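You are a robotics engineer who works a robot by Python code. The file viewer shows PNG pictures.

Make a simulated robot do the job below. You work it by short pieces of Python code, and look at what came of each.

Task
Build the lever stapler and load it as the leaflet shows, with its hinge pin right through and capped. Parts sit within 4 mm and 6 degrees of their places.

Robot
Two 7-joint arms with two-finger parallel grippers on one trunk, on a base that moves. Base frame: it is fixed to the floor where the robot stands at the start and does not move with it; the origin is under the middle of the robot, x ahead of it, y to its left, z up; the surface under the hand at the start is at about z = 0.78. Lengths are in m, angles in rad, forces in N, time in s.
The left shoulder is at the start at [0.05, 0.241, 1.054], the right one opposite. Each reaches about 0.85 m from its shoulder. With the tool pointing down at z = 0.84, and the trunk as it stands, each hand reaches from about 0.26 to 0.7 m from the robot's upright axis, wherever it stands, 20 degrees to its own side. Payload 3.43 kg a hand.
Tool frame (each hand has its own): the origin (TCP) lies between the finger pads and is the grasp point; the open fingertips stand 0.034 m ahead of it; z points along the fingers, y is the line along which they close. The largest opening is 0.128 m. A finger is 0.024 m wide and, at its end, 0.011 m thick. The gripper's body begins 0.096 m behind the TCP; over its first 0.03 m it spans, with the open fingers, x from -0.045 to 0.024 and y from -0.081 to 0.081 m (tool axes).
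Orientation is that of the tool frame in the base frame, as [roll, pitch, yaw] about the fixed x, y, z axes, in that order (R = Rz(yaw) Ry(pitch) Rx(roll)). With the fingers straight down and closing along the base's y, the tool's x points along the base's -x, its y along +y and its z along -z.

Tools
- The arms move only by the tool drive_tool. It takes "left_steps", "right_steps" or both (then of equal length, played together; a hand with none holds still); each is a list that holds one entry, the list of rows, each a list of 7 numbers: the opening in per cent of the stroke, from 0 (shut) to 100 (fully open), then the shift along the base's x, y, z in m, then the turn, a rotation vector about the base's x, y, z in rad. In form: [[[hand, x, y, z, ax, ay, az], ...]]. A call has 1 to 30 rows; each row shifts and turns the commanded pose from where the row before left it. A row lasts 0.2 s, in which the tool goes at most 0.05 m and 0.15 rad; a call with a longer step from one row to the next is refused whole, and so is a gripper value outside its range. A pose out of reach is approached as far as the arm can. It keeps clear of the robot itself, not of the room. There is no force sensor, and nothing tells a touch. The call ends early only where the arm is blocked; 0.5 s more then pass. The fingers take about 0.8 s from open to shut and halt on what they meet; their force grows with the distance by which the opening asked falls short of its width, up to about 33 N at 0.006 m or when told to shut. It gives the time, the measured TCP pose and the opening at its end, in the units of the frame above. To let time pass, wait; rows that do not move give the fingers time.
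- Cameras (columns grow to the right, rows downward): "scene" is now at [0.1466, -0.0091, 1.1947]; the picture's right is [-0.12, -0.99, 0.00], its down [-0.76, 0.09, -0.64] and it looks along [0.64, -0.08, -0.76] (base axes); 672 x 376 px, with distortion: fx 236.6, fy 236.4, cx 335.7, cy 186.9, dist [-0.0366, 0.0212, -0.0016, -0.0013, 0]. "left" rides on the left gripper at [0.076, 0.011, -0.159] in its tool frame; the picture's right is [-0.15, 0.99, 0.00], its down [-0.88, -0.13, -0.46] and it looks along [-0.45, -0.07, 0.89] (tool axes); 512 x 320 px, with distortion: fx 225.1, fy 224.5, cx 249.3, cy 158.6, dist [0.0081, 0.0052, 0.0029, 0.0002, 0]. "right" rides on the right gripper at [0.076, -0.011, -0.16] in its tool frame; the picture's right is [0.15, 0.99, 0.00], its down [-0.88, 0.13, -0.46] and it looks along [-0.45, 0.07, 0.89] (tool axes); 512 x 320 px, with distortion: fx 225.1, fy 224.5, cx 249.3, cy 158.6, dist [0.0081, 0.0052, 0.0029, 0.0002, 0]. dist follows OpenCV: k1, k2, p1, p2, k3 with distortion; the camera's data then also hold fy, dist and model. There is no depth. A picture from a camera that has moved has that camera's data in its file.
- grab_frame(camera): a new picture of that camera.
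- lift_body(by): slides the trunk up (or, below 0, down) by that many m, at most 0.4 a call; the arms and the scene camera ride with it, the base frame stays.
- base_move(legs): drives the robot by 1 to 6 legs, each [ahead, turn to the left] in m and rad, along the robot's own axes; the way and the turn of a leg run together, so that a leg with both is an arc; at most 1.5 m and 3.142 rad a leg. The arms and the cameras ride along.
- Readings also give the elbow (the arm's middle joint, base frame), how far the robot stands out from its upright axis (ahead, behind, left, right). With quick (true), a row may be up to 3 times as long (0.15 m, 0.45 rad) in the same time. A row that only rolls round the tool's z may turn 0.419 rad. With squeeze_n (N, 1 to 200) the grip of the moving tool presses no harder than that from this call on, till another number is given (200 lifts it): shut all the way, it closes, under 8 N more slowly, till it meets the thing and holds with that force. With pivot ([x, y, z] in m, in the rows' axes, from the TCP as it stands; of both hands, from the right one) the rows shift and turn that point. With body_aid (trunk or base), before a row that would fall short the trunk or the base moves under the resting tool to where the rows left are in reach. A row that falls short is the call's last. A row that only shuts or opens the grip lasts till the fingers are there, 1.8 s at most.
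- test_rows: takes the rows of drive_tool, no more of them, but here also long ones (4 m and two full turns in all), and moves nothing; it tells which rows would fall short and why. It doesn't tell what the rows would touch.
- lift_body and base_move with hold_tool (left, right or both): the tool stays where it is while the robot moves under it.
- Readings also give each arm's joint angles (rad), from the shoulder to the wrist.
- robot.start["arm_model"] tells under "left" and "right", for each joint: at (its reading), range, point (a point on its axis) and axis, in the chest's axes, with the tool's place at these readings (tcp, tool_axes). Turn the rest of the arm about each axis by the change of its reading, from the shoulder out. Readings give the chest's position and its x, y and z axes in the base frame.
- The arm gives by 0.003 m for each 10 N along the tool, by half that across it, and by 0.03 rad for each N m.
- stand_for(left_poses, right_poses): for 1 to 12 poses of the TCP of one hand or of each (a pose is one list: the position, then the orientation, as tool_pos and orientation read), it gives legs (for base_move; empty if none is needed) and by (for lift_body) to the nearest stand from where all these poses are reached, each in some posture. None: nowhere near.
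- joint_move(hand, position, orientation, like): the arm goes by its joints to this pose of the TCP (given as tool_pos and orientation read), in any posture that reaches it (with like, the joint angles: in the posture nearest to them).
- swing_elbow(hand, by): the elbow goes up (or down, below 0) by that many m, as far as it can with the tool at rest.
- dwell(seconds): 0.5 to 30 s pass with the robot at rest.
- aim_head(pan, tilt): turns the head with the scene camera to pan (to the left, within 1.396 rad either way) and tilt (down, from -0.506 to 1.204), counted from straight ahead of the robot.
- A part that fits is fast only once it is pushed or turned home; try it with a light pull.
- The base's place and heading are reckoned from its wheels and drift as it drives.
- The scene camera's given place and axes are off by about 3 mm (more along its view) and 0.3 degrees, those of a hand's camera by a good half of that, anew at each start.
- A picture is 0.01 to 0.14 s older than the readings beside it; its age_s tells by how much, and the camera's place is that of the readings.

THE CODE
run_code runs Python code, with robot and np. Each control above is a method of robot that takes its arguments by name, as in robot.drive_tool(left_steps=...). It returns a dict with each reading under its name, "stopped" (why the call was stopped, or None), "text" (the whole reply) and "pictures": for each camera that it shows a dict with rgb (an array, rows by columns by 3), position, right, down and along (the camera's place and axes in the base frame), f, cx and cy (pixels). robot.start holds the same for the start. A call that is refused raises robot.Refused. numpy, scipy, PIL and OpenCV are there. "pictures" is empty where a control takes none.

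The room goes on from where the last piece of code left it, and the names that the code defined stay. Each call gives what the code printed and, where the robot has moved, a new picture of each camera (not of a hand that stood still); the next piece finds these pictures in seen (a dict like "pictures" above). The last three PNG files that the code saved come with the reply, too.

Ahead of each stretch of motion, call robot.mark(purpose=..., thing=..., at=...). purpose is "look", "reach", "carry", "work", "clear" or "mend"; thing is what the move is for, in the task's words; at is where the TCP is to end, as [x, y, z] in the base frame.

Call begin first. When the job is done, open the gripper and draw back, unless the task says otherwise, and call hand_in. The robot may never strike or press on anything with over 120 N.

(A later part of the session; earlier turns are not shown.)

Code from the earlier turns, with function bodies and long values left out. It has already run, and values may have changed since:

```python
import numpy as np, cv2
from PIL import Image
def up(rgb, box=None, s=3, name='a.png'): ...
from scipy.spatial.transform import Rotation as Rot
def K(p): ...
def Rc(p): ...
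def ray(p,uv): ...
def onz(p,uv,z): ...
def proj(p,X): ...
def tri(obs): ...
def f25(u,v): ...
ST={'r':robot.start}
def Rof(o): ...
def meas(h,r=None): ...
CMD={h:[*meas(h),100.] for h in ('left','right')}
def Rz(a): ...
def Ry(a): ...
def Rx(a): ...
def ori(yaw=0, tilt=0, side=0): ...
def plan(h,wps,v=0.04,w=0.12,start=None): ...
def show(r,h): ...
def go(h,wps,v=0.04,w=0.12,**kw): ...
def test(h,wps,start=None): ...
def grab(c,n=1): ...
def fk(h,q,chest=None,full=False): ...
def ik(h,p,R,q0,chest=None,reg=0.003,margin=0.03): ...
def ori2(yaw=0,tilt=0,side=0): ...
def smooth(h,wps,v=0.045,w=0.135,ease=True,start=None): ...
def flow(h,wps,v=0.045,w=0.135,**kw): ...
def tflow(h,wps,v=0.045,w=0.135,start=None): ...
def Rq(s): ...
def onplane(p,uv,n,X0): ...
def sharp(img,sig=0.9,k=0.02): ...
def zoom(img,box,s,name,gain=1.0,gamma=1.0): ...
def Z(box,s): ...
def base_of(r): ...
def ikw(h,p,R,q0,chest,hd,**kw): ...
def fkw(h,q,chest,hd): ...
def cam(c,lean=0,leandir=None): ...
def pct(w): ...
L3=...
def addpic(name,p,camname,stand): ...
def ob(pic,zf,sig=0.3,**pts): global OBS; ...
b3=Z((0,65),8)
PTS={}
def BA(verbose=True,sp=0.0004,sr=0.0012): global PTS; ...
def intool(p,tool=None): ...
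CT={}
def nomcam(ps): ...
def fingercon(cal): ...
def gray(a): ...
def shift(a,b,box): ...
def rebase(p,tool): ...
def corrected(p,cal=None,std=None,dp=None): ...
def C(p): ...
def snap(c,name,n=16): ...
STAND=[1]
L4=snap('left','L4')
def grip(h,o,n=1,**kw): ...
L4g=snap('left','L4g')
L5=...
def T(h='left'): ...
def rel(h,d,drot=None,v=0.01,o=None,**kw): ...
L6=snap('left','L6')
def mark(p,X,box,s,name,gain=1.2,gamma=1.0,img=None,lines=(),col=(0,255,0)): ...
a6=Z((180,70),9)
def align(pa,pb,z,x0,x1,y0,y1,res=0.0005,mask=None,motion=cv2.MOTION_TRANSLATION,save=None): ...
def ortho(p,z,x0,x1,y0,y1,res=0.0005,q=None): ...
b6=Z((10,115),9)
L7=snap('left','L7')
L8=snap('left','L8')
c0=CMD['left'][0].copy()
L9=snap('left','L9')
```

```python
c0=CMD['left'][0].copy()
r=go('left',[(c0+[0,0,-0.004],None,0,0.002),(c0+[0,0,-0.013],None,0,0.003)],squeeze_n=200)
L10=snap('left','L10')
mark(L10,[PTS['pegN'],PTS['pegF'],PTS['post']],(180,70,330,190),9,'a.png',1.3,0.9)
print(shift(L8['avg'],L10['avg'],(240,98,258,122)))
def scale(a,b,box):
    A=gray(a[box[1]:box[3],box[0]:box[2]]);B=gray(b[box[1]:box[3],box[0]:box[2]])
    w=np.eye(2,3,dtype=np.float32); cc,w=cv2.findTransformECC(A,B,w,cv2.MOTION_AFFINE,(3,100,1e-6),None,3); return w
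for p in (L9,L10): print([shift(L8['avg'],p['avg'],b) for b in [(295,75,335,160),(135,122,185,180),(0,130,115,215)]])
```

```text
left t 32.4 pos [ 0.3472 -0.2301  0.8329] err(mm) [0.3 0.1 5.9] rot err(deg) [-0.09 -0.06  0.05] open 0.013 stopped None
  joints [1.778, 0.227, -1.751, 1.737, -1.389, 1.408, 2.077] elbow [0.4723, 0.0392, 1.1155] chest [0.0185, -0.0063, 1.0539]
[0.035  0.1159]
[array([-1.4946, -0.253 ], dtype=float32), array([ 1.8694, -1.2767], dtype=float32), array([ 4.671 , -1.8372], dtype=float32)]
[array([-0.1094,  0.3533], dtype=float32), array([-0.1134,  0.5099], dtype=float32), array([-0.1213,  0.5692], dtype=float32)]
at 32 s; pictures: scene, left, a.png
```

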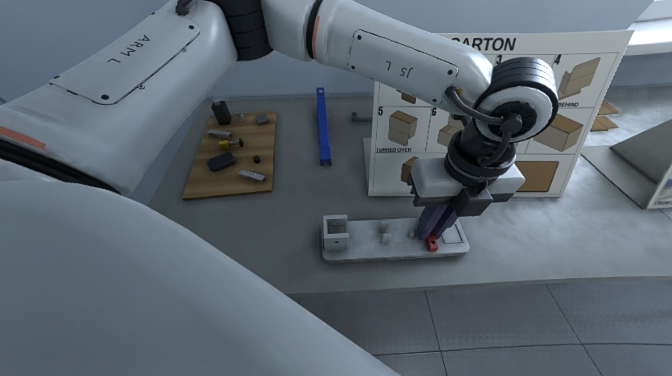

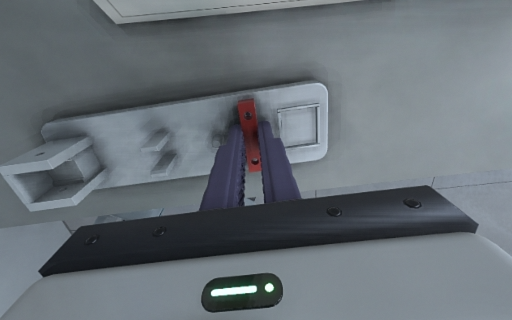

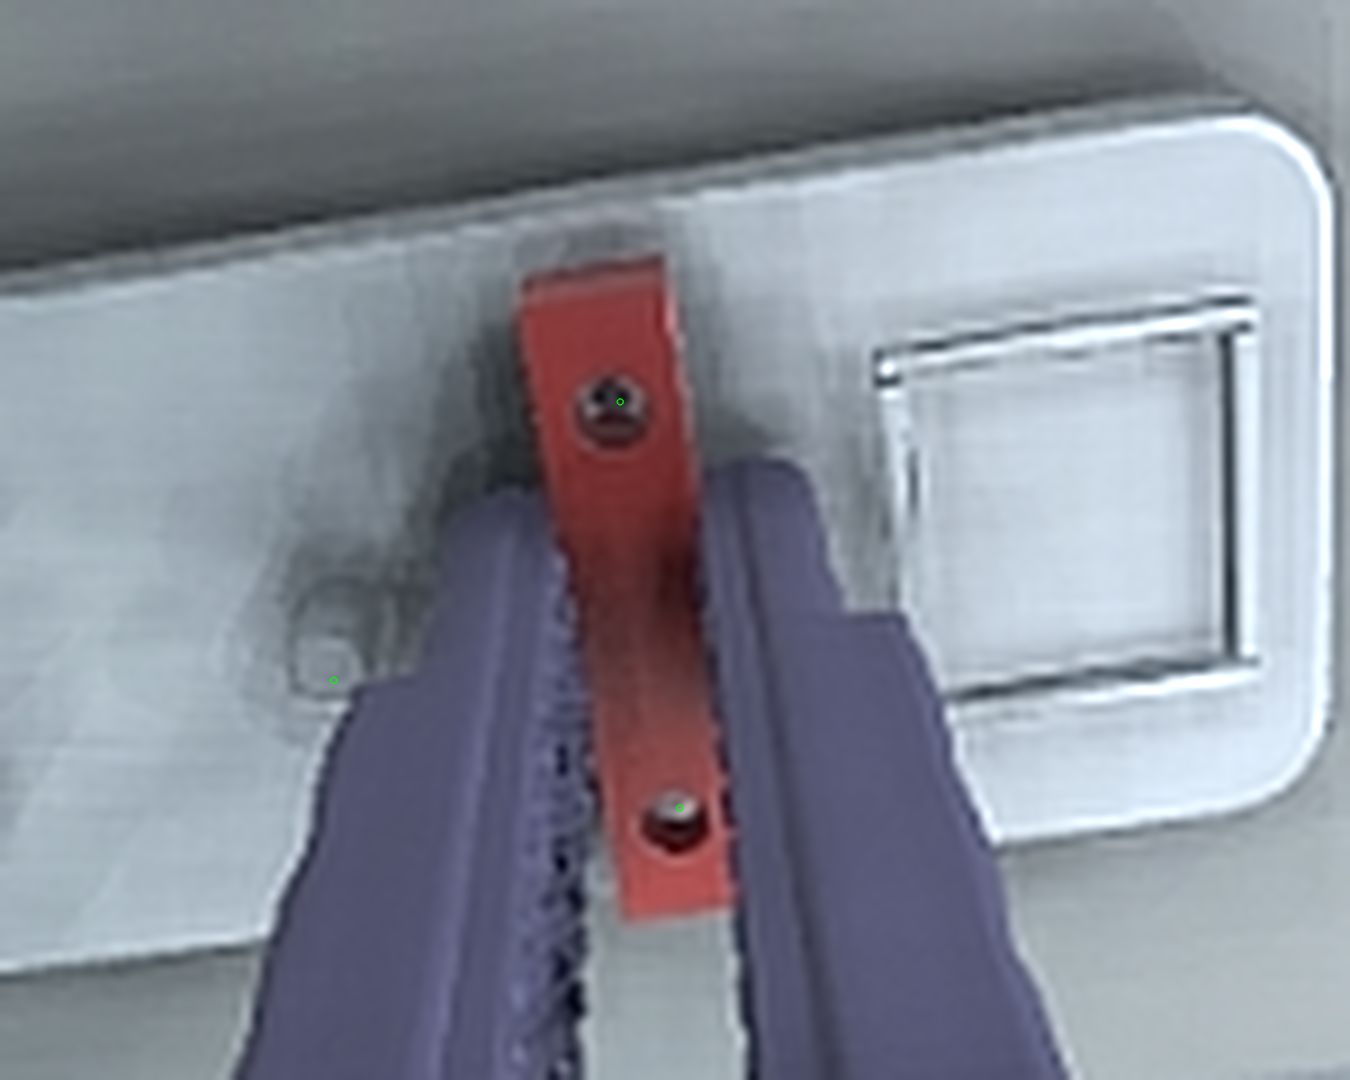

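```python
def rebase(p,tool,cmd=None):
    if 'raw' not in p: p['raw']={k:p[k] for k in ('position','right','down','along')}
    h=p['cam']; t,R=tool; Rm=Rc(CT[h]); R2=Rc(p['raw'])@Rm.T; t2=np.array(p['raw']['position'])-R2@CT[h]['position']
    p['reading']=tool; p['t2']=t2; p['cmd']=cmd
    Rs=[R,R2]; ts=[t]
    if cmd is not None and np.linalg.norm(cmd[0]-t)<0.0025: Rs.append(cmd[1]); ts.append(cmd[0]+BIAS)
    R=Rot.from_matrix(Rs).mean().as_matrix(); t=np.mean(ts,0); p['tool']=(t,R)
    Rw=R@Rm; p.update(position=t+R@CT[h]['position'],right=Rw[:,0],down=Rw[:,1],along=Rw[:,2]); p['pivot']=t; return p
BIAS=np.array([0.0003,0,-0.0007])
def snap(c,name,n=16):
    p=grab(c,n); addpic(name,p,c,STAND[0])
    if c!='scene': rebase(p,meas(c),(CMD[c][0].copy(),CMD[c][1].copy())); p['open']=ST['r'][c+'_opening']
    p['sh']=sharp(p['avg'],0.8 if c=='right' else 0.6,0.05); return p
for p in (L3,L4,L4g,L5,L6,L7,L8,L9,L10):
    Rm=Rc(CT['left']); R2=Rc(p['raw'])@Rm.T; t2=np.array(p['raw']['position'])-R2@CT['left']['position']; print(p['name'],np.round((t2-p['tool'][0])*1000,1))
robot.mark(purpose="clear", thing="red paper stop", at=[0.347,-0.23,0.88])
c0=CMD['left'][0].copy()
r=go('left',[((c0[0],c0[1],0.835),None,pct(0.024),0.005),(None,None,pct(0.024))])
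pa=np.array([0.722,0.129,0.868])
W=[((0.347,-0.229,0.875),None,pct(0.024)),((0.37,-0.12,0.915),cam(-15),pct(0.055)),((0.51,0.05,0.93),cam(-45),pct(0.055)),((0.69,0.12,0.895),cam(-66),pct(0.055)),(pa,cam(-66),pct(0.055))]
t=tflow('left',W)
if 'every row' in t['text']:
    robot.mark(purpose="reach", thing="anvil", at=[0.722,0.129,0.824])
    r=flow('left',W)
    L11=snap('left','L11'); S5=snap('scene','S5')
    zoom(L11['sh'],(150,60,400,220),6,'a.png',1.4,0.85)
    zoom(S5['sh'],(315,205,480,270),9,'b.png',1.3,1.0)
```

```text
L3 [ 0.6  0.1 -0.4]
L4 [ 1.6 -0.1  0.8]
L4g [ 0.3 -1.6  1. ]
L5 [1.5 0.  1.1]
L6 [1.  0.  0.5]
L7 [-0.  -0.2 -0.4]
L8 [1.6 1.4 0. ]
L9 [ 1.6 -0.3  0.6]
L10 [ 0.2 -0.9  2.3]
left t 33.2 pos [ 0.3488 -0.2284  0.8348] err(mm) [ 1.9  1.8 -0.2] rot err(deg) [-0.09 -0.06  0.05] open 0.0239 stopped None
  joints [1.782, 0.229, -1.751, 1.737, -1.388, 1.41, 2.077] elbow [0.4723, 0.0392, 1.1155] chest [0.0186, -0.0053, 1.0539]
15 rows
every row is in reach
left t 36.7 pos [0.7212 0.1281 0.8651] err(mm) [-0.8 -0.9 -2.9] rot err(deg) [ 0.18  0.3  -0.23] open 0.055 stopped None
  joints [1.695, 1.094, -1.614, 1.173, -1.545, 1.66, -0.485] elbow [0.4802, 0.2981, 1.0749] chest [0.0194, -0.0049, 1.0561]
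at 37 s; pictures: scene, left, a.png, b.png
```

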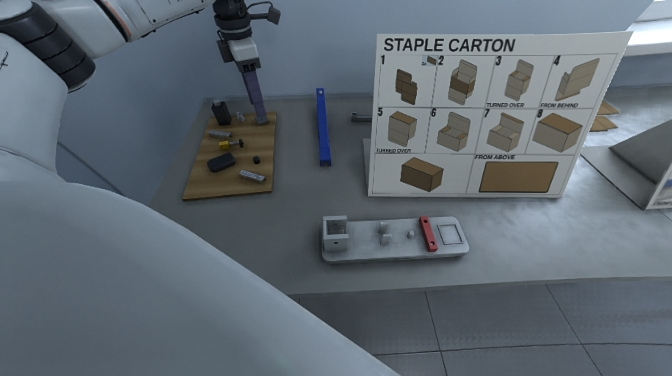

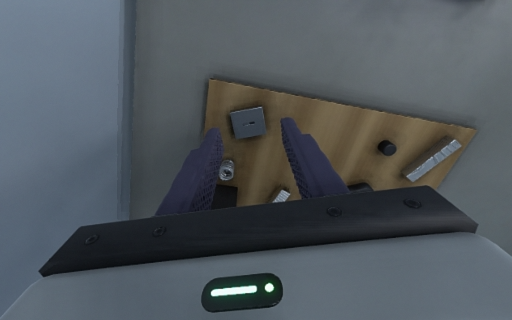

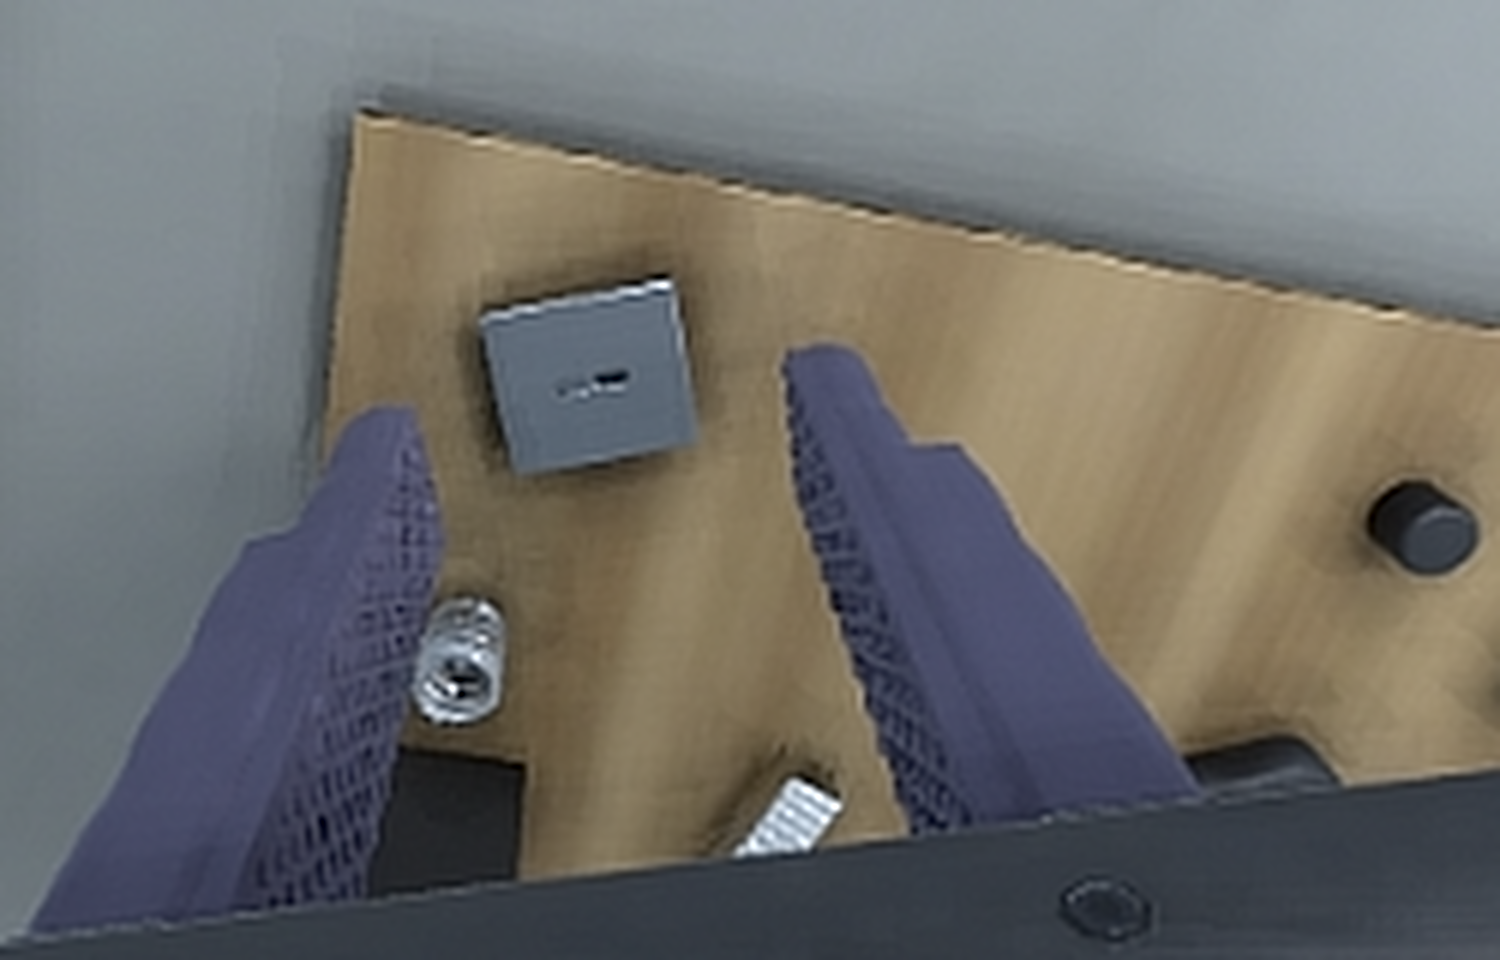

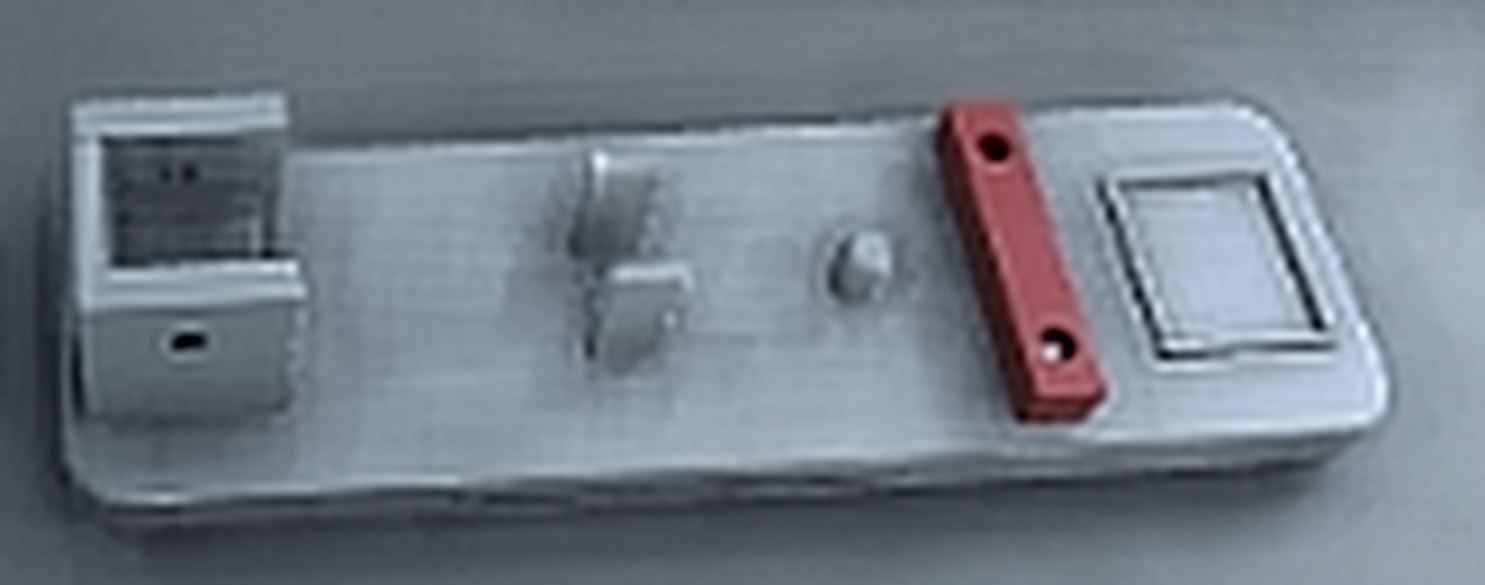

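```python
a11=Z((150,60),6)
ob('L11',a11,an3=(480,320),an2=(674,281),an1=(698,440),an4=(519,476),cap=(1440,536),spr=(457,682),s2a=(843,805),s2b=(795,777),hb=(527,765),sig=0.3)
ob('L11',lambda u,v:(u,v),b_nr=(476.5,129.0),sig=0.6)
BA(verbose=['an1','an2','an3','an4','spr','cap','hb','b_nr','red1','post'],sp=0.0007,sr=0.002)
A4=np.array([PTS[k] for k in ('an1','an2','an3','an4')]); za=A4[:,2].mean()
A4=np.array([onz(C(L11),a11(*uv),za) for uv in [(698,440),(674,281),(480,320),(519,476)]])
print(za,A4.mean(0),[np.linalg.norm(A4[i]-A4[(i+1)%4]) for i in range(4)],[np.degrees(np.arctan2(*(A4[(i+1)%4]-A4[i])[1::-1])) for i in range(4)])
print('anvil bottom',onplane(C(L3),b3(470,283),(1,0,0),A4[0]),onplane(C(L3),b3(252,98),(1,0,0),A4[1]))
print('dimples',[onz(C(L11),a11(*uv),za) for uv in [(610,380),(575,387)]])
```

```text
left [-0.98  1.19 -1.2 ] [-0.28 -0.09  0.1 ] sd [0.47 0.62 0.91] [0.12 0.09 0.08]
right [-1.31 -1.1   2.39] [ 0.03 -0.06  0.02] sd [1.19 1.15 1.67] [0.15 0.15 0.14]
scene [ 5.71 -0.32  2.1 ] [ 0.02 -0.1   0.01] sd [1.28 1.35 1.17] [0.16 0.15 0.13]
stands {0: array([-0.0002,  0.0001,  0.0002]), 1: array([0., 0., 0.])}
L1 rms 0.22 worst post [0.01 0.78] dp [-0.07 -0.01 -0.  ] [ 0.04 -0.03 -0.02]
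L11 rms 0.2 worst s2a [ 0.2  -0.48] dp [ 0.07  0.48 -0.06] [ 0.    0.   -0.13]
L2 rms 0.27 worst an2 [0.01 0.91] dp [-0.32  0.52 -0.57] [-0.04  0.02  0.01]
L3 rms 0.16 worst cap [ 0.47 -0.03] dp [ 0.52 -0.4  -0.12] [0.05 0.01 0.06]
L4 rms 0.09 worst s1d [0.09 0.18] dp [-0.26  0.11  0.1 ] [-0.02 -0.01  0.03]
L5 rms 0.15 worst blk_fn [ 0.31 -0.11] dp [ 0.21 -0.24  0.4 ] [ 0.03 -0.01 -0.01]
L6 rms 0.11 worst blk_fn [-0.24 -0.03] dp [-0.19 -0.27  0.44] [-0.02  0.01 -0.01]
R0 rms 0.24 worst blk_bf [-0.57 -0.27] dp [-0.   -0.07 -0.09] [-0.01  0.   -0.  ]
R1 rms 0.32 worst post [ 0.63 -0.07] dp [ 0.03  0.14 -0.08] [-0.    0.   -0.01]
S2 rms 0.19 worst blk_bf [0.22 0.3 ] dp [ 0.03 -0.07  0.11] [0.03 0.   0.01]
S3 rms 0.26 worst an1 [-0.73  0.2 ] dp [-0.01 -0.16 -0.13] [-0.02 -0.01 -0.  ]
post [ 346.8 -199.   810.6] [0.5 0.5 1.3]
red1 [505.7 175.1 800.1] [0.5 0.5 1.3]
b_nr [474.6  73.5 785.5] [0.6 0.5 1.3]
cap [563.2 117.6 797.7] [0.5 0.4 1.2]
an1 [702.  135.  796.8] [0.7 0.6 1.3]
an2 [714.6 108.6 797.1] [0.7 0.5 1.3]
an3 [745.  123.2 797.5] [0.8 0.6 1.3]
an4 [731.7 149.7 798.1] [0.7 0.6 1.3]
hb [713.9 218.5 787.7] [0.7 0.7 1.4]
spr [733.7 189.7 808.7] [0.8 0.7 1.3]
0.7973525971867712 [0.7234 0.1293 0.7974] [np.float64(0.029423883493985944), np.float64(0.03399278671005718), np.float64(0.02979338419194211), np.float64(0.033196317305825)] [np.float64(-64.931047186409), np.float64(26.606226385801172), np.float64(116.62407871360367), np.float64(-152.737737203312)]
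anvil bottom [0.7022 0.1354 0.7879] [0.7146 0.1086 0.7884]
dimples [array([0.7205, 0.1282, 0.7974]), array([0.7261, 0.131 , 0.7974])]
at 37 s; pictures: none, as the robot has not moved
```

```python
r=go('left',[((0.7239,0.1298,0.845),cam(-63.5),pct(0.048),0.012),((0.7239,0.1298,0.8275),None,None,0.009)])
L12=snap('left','L12')
mark(L12,[PTS[k] for k in ('an1','an2','an3','an4','spr')],(180,70,330,220),8,'a.png',1.5,0.85)
```

```text
left t 38.4 pos [0.7243 0.1291 0.8275] err(mm) [ 0.4 -0.7  0. ] rot err(deg) [ 0.12  0.02 -0.21] open 0.0477 stopped None
  joints [1.651, 1.098, -1.662, 1.171, -1.531, 1.569, -0.447] elbow [0.47, 0.2998, 1.065] chest [0.0191, -0.0045, 1.0527]
at 38 s; pictures: scene, left, a.png
```

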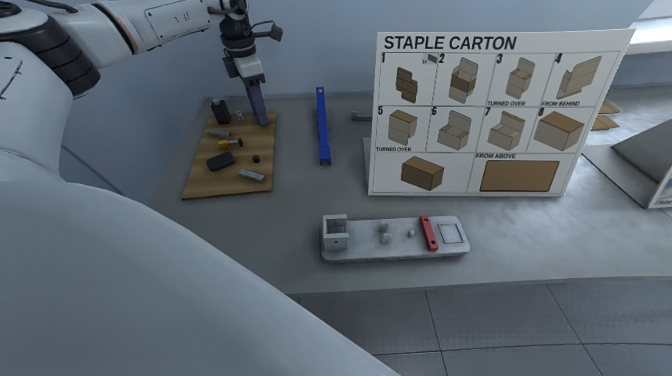

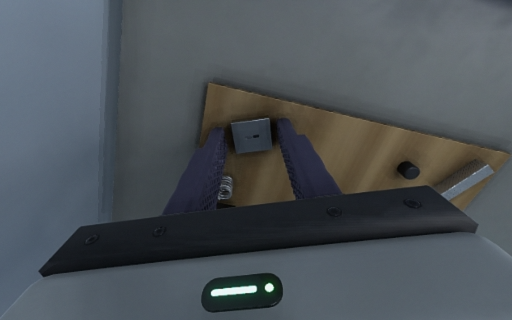

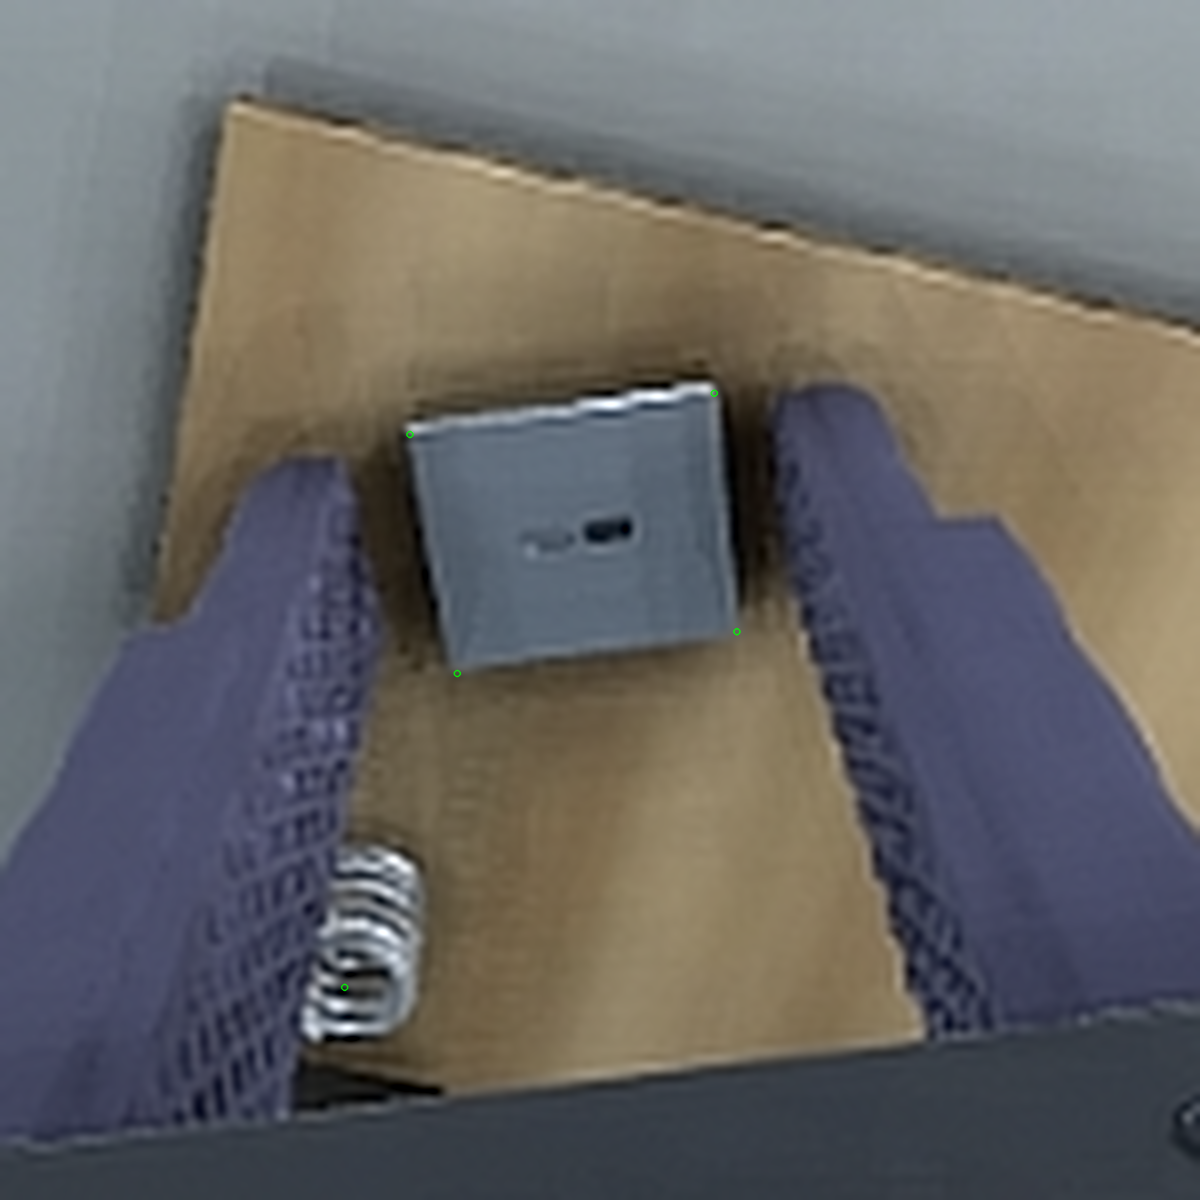

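```python
r=go('left',[(CMD['left'][0]+[-0.0003,0,-0.0028],None,pct(0.044)),(None,None,0)])
if r['left_opening']>0.036: r=grip('left',0)
L13=snap('left','L13')
zoom(L13['sh'],(200,95,310,175),12,'b.png',1.5,0.85)
W=[((0.722,0.129,0.865),None,0),((0.52,0.05,0.93),cam(-75),0),((0.37,-0.13,0.92),cam(-89.65),0),((0.347,-0.255,0.885),cam(-89.65),0)]
t=tflow('left',W)
if 'every row' in t['text'] and 0.03<r['left_opening']<0.036:
    robot.mark(purpose="carry", thing="anvil", at=[0.347,-0.275,0.834])
    r=flow('left',W)
    L14=snap('left','L14')
    mark(L14,[PTS[k] for k in ('post','blk_fn','blk_ff')],(170,40,330,215),7,'a.png',1.2,1.0)
```

```text
left t 39.5 pos [0.7245 0.1295 0.8239] err(mm) [ 0.9 -0.3 -0.8] rot err(deg) [ 0.11  0.16 -0.21] open 0.0332 stopped None
  joints [1.644, 1.1, -1.663, 1.173, -1.531, 1.562, -0.447] elbow [0.4755, 0.3001, 1.0646] chest [0.0189, -0.0044, 1.0532]
16 rows
every row is in reach
left t 43.1 pos [ 0.3467 -0.2526  0.8842] err(mm) [-0.3  2.4 -0.8] rot err(deg) [-0.12  0.09  0.15] open 0.0332 stopped None
  joints [1.791, 0.169, -1.618, 1.618, -1.354, 1.552, 0.471] elbow [0.4631, 0.0255, 1.1185] chest [0.02, -0.0064, 1.0538]
at 43 s; pictures: scene, left, b.png, a.png
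```

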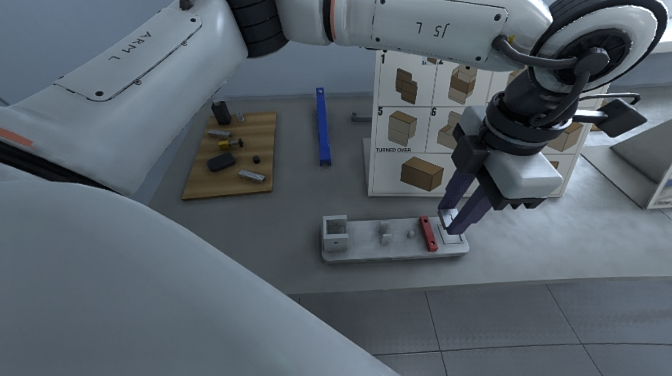

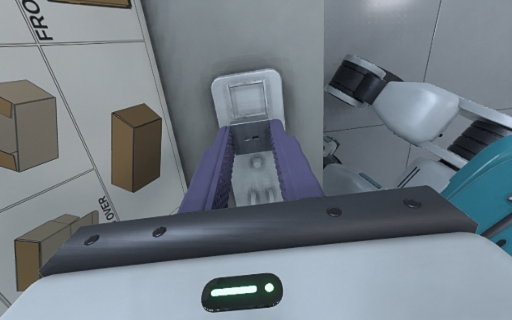

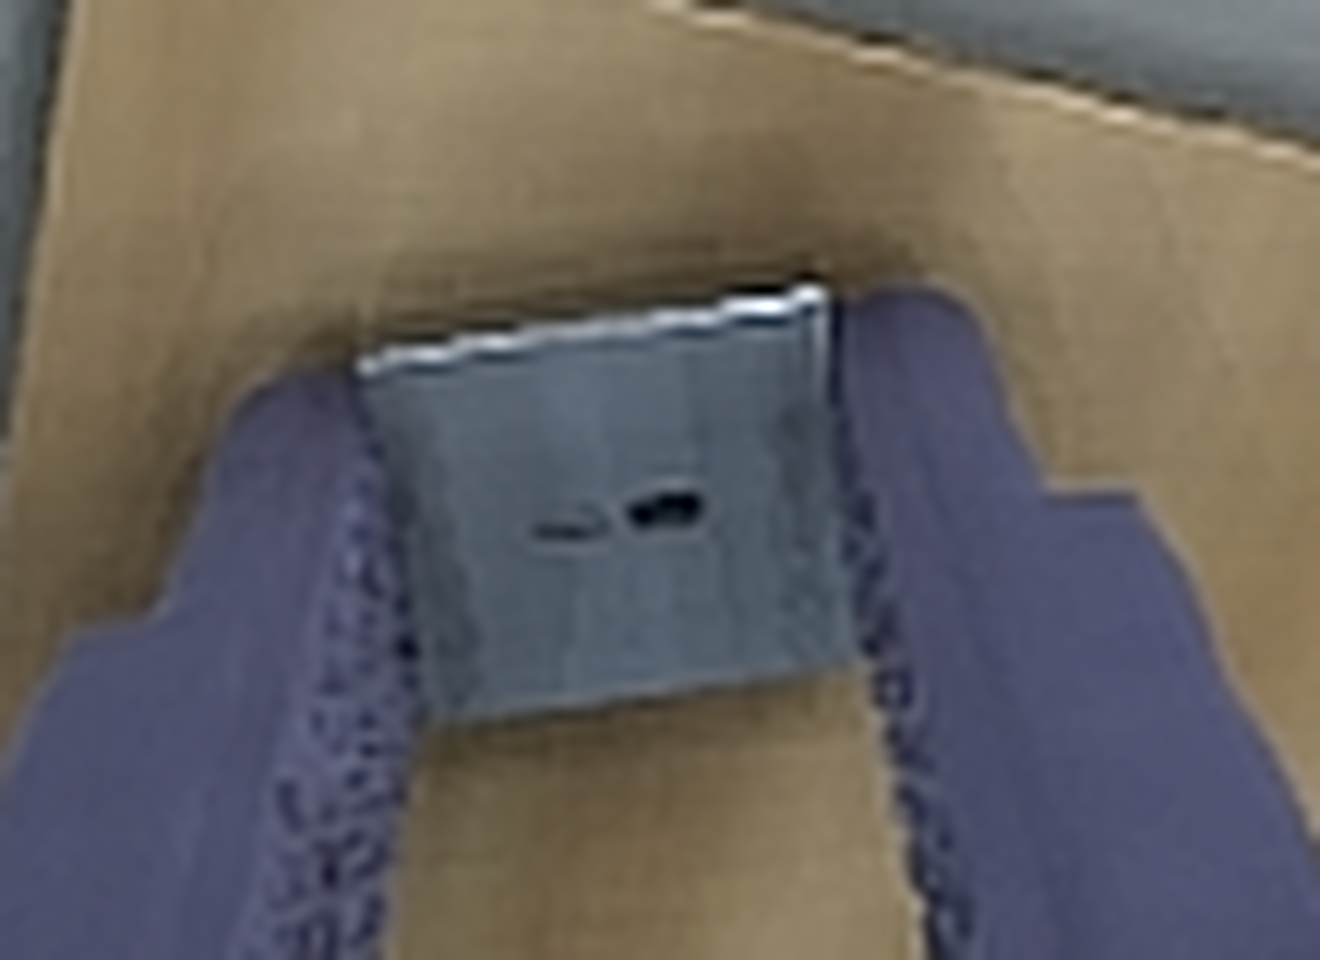

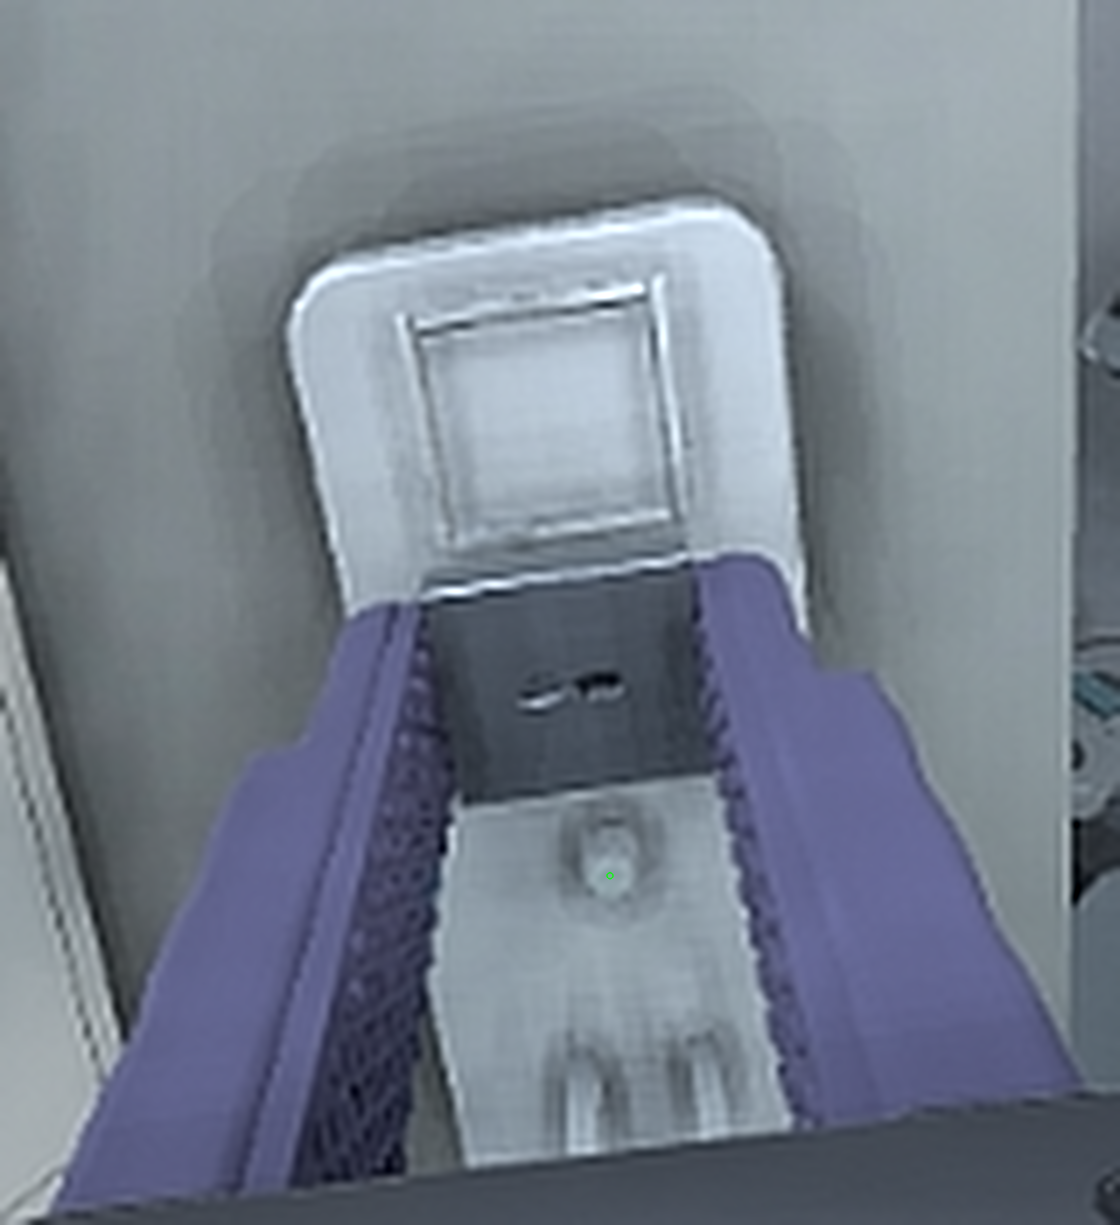

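```python
z13=Z((200,95),12); a14=Z((170,40),7)
hz=0.8243-0.7968
An=np.array([onz(T(),z13(*uv),hz) for uv in [(355,363),(830,288),(865,660),(428,728)]]); print(An,An.mean(0))
print('dimples',[onz(T(),z13(*uv),hz) for uv in [(570,527),(666,510)]])
def orth(ps,z,x0,x1,y0,y1,res,name,gain=1.2,lines=(),gamma=1.0):
    ims=[]
    for p in ps:
        im=(255*(np.clip(ortho(p,z,x0,x1,y0,y1,res)*gain,0,255)/255)**gamma).astype(np.uint8)
        for ln in lines:
            pts=np.array([[(y1-a[1])/res,(x1-a[0])/res] for a in ln]); cv2.polylines(im,[np.round(pts*16).astype(np.int32)],False,(0,255,0),1,cv2.LINE_AA,4)
        ims.append(im)
    Image.fromarray(np.hstack(ims)).save(name)
def rect(c,sx,sy,a=0.35,z=0):
    R=Rz(a); return [np.array([c[0],c[1],z])+R@np.array([i*sx/2,j*sy/2,0]) for i,j in [(-1,-1),(1,-1),(1,1),(-1,1),(-1,-1)]]
orth([L5,L6,L14],0.798,0.317,0.377,-0.305,-0.245,0.00011,'a.png',1.1,[rect((0.3472,-0.275),0.034,0.030)])
```

```text
[[ 0.0148 -0.0171  0.0275]
 [ 0.0154  0.0178  0.0275]
 [-0.0146  0.0173  0.0275]
 [-0.0154 -0.0171  0.0275]] [0.0001 0.0002 0.0275]
dimples [array([-0.0003, -0.0035,  0.0275]), array([0.    , 0.0038, 0.0275])]
at 43 s; pictures: a.png
```

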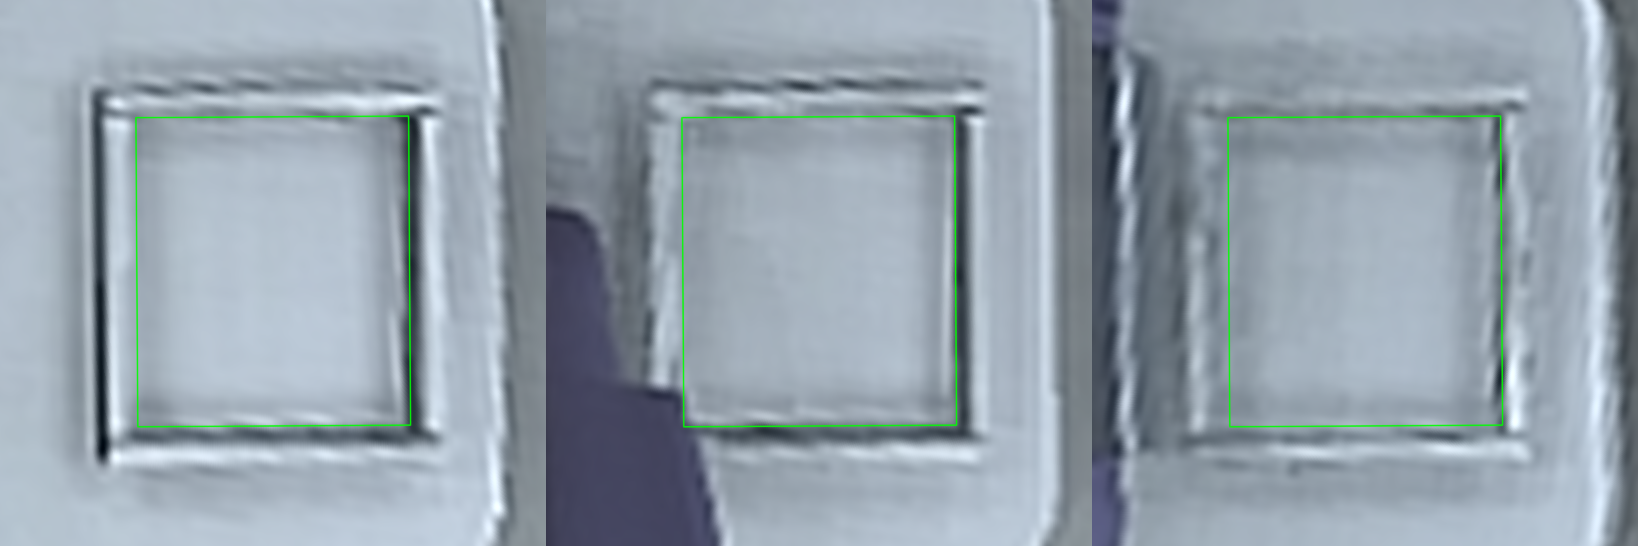

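```python
tgt=np.array([0.3465,-0.2752,0.841])
r=flow('left',[((0.3465,-0.272,0.857),None,0),(tgt,None,0)],v=0.016)
L15=snap('left','L15'); S6=snap('scene','S6')
def tw(p,X): # tool -> world for picture p
    t,R=p['tool']; return (np.atleast_2d(X)@R.T)+t
ln=[(rect((0.3466,-0.275),0.039,0.035,z=0.798),(0,255,0)),(rect((0.3466,-0.275),0.036,0.032,z=0.798),(255,255,0))]
mark(L15,[PTS['post']],(195,85,315,215),10,'a.png',1.2,1.0,lines=ln)
zoom(S6['sh'],(410,195,490,265),14,'b.png',1.3,1.0)
print(L15['tool'][0],L15['t2'])
```

```text
left t 44.3 pos [ 0.3467 -0.2744  0.839 ] err(mm) [ 0.2  0.8 -2. ] rot err(deg) [-0.12  0.09  0.15] open 0.0332 stopped None
  joints [1.714, 0.106, -1.676, 1.543, -1.426, 1.485, 0.454] elbow [0.457, 0.0042, 1.0967] chest [0.0201, -0.0065, 1.0538]
[ 0.3468 -0.2748  0.8397] [ 0.3469 -0.2749  0.8396]
at 44 s; pictures: scene, left, a.png, b.png
```

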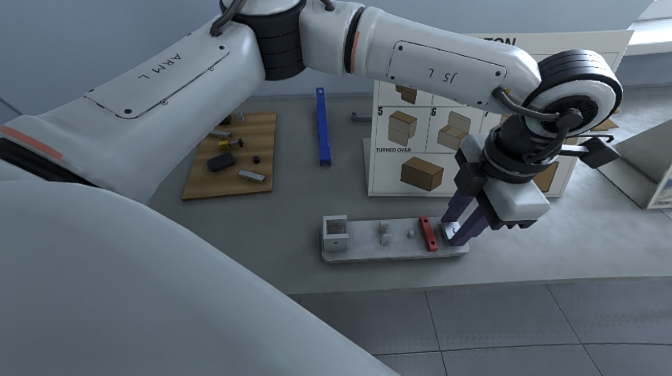

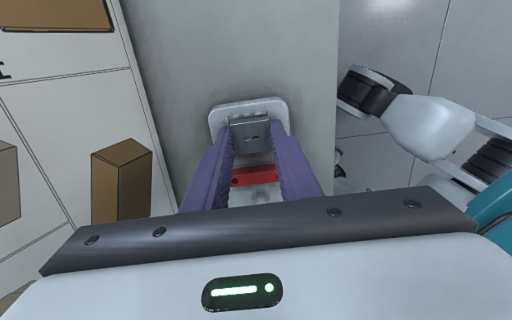

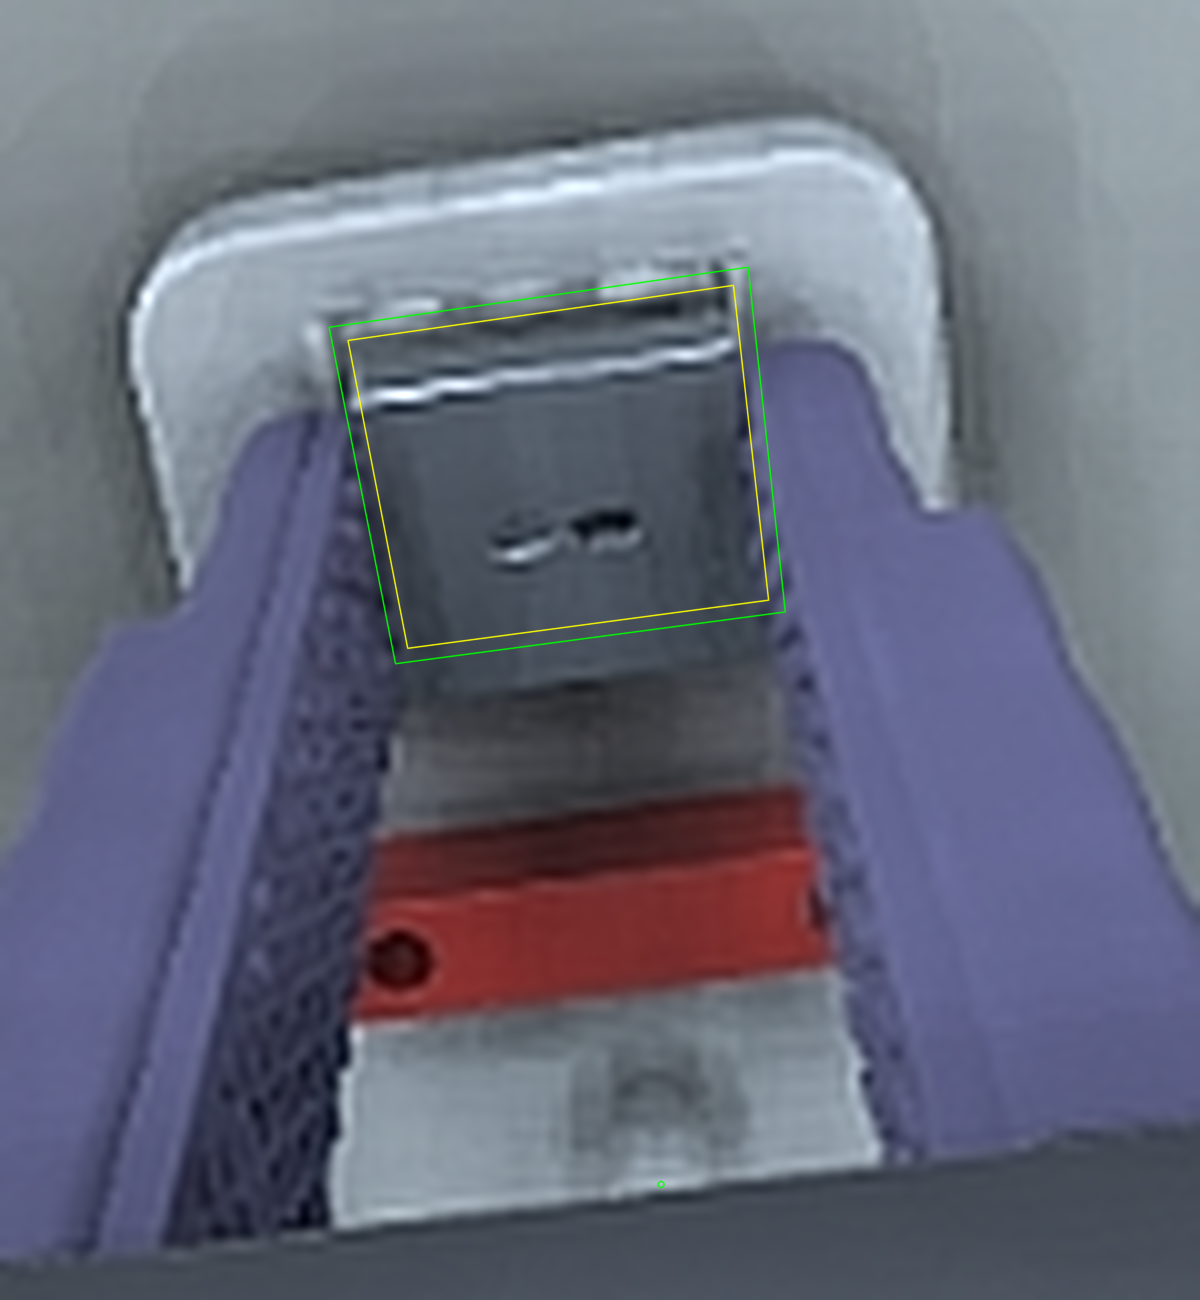

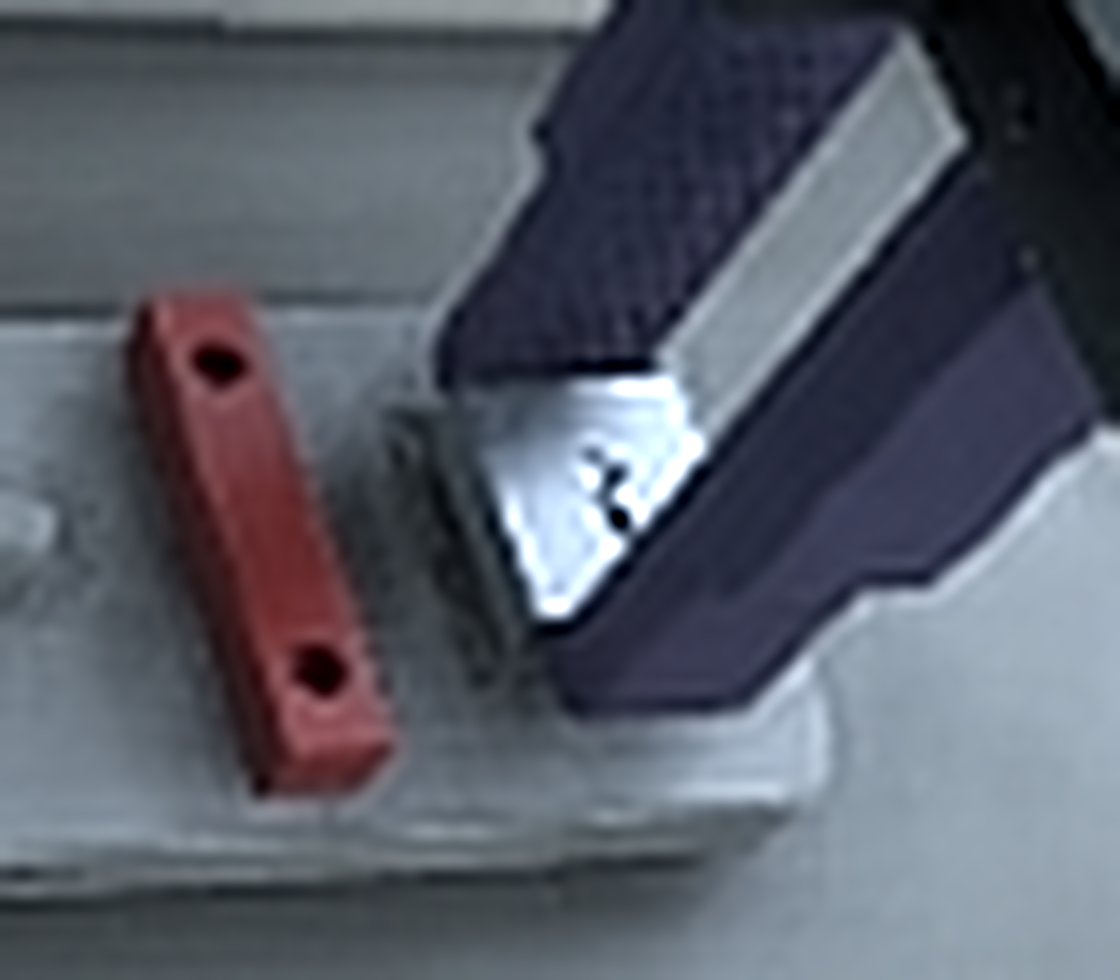

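```python
print(align(L5,L15,0.7945,0.30,0.395,-0.312,-0.294), onz(C(L15),Z((195,85),10)(398,960),0.8105))
c0=CMD['left'][0].copy()
r=go('left',[(c0+[0.0007,-0.0004,-0.001],None,0,0.003),(c0+[0.0007,-0.0004,-0.010],None,0,0.003)])
L16=snap('left','L16')
mark(L16,[PTS['post']],(195,85,315,215),10,'a.png',1.2,1.0,lines=ln)
print(L16['tool'][0],L16['t2'])
```

```text
(array([ 0.0005, -0.002 ]), np.float32(0.0), 0.6234367181016561) [ 0.3695 -0.2306  0.8105]
left t 45.2 pos [ 0.3473 -0.2744  0.8361] err(mm) [0.1 1.2 5.1] rot err(deg) [-0.12  0.09  0.15] open 0.0332 stopped None
  joints [1.707, 0.105, -1.681, 1.536, -1.433, 1.48, 0.449] elbow [0.4566, 0.0028, 1.0923] chest [0.0195, -0.0059, 1.054]
[ 0.3473 -0.2744  0.8361] [ 0.348  -0.2752  0.8356]
at 45 s; pictures: scene, left, a.png
```

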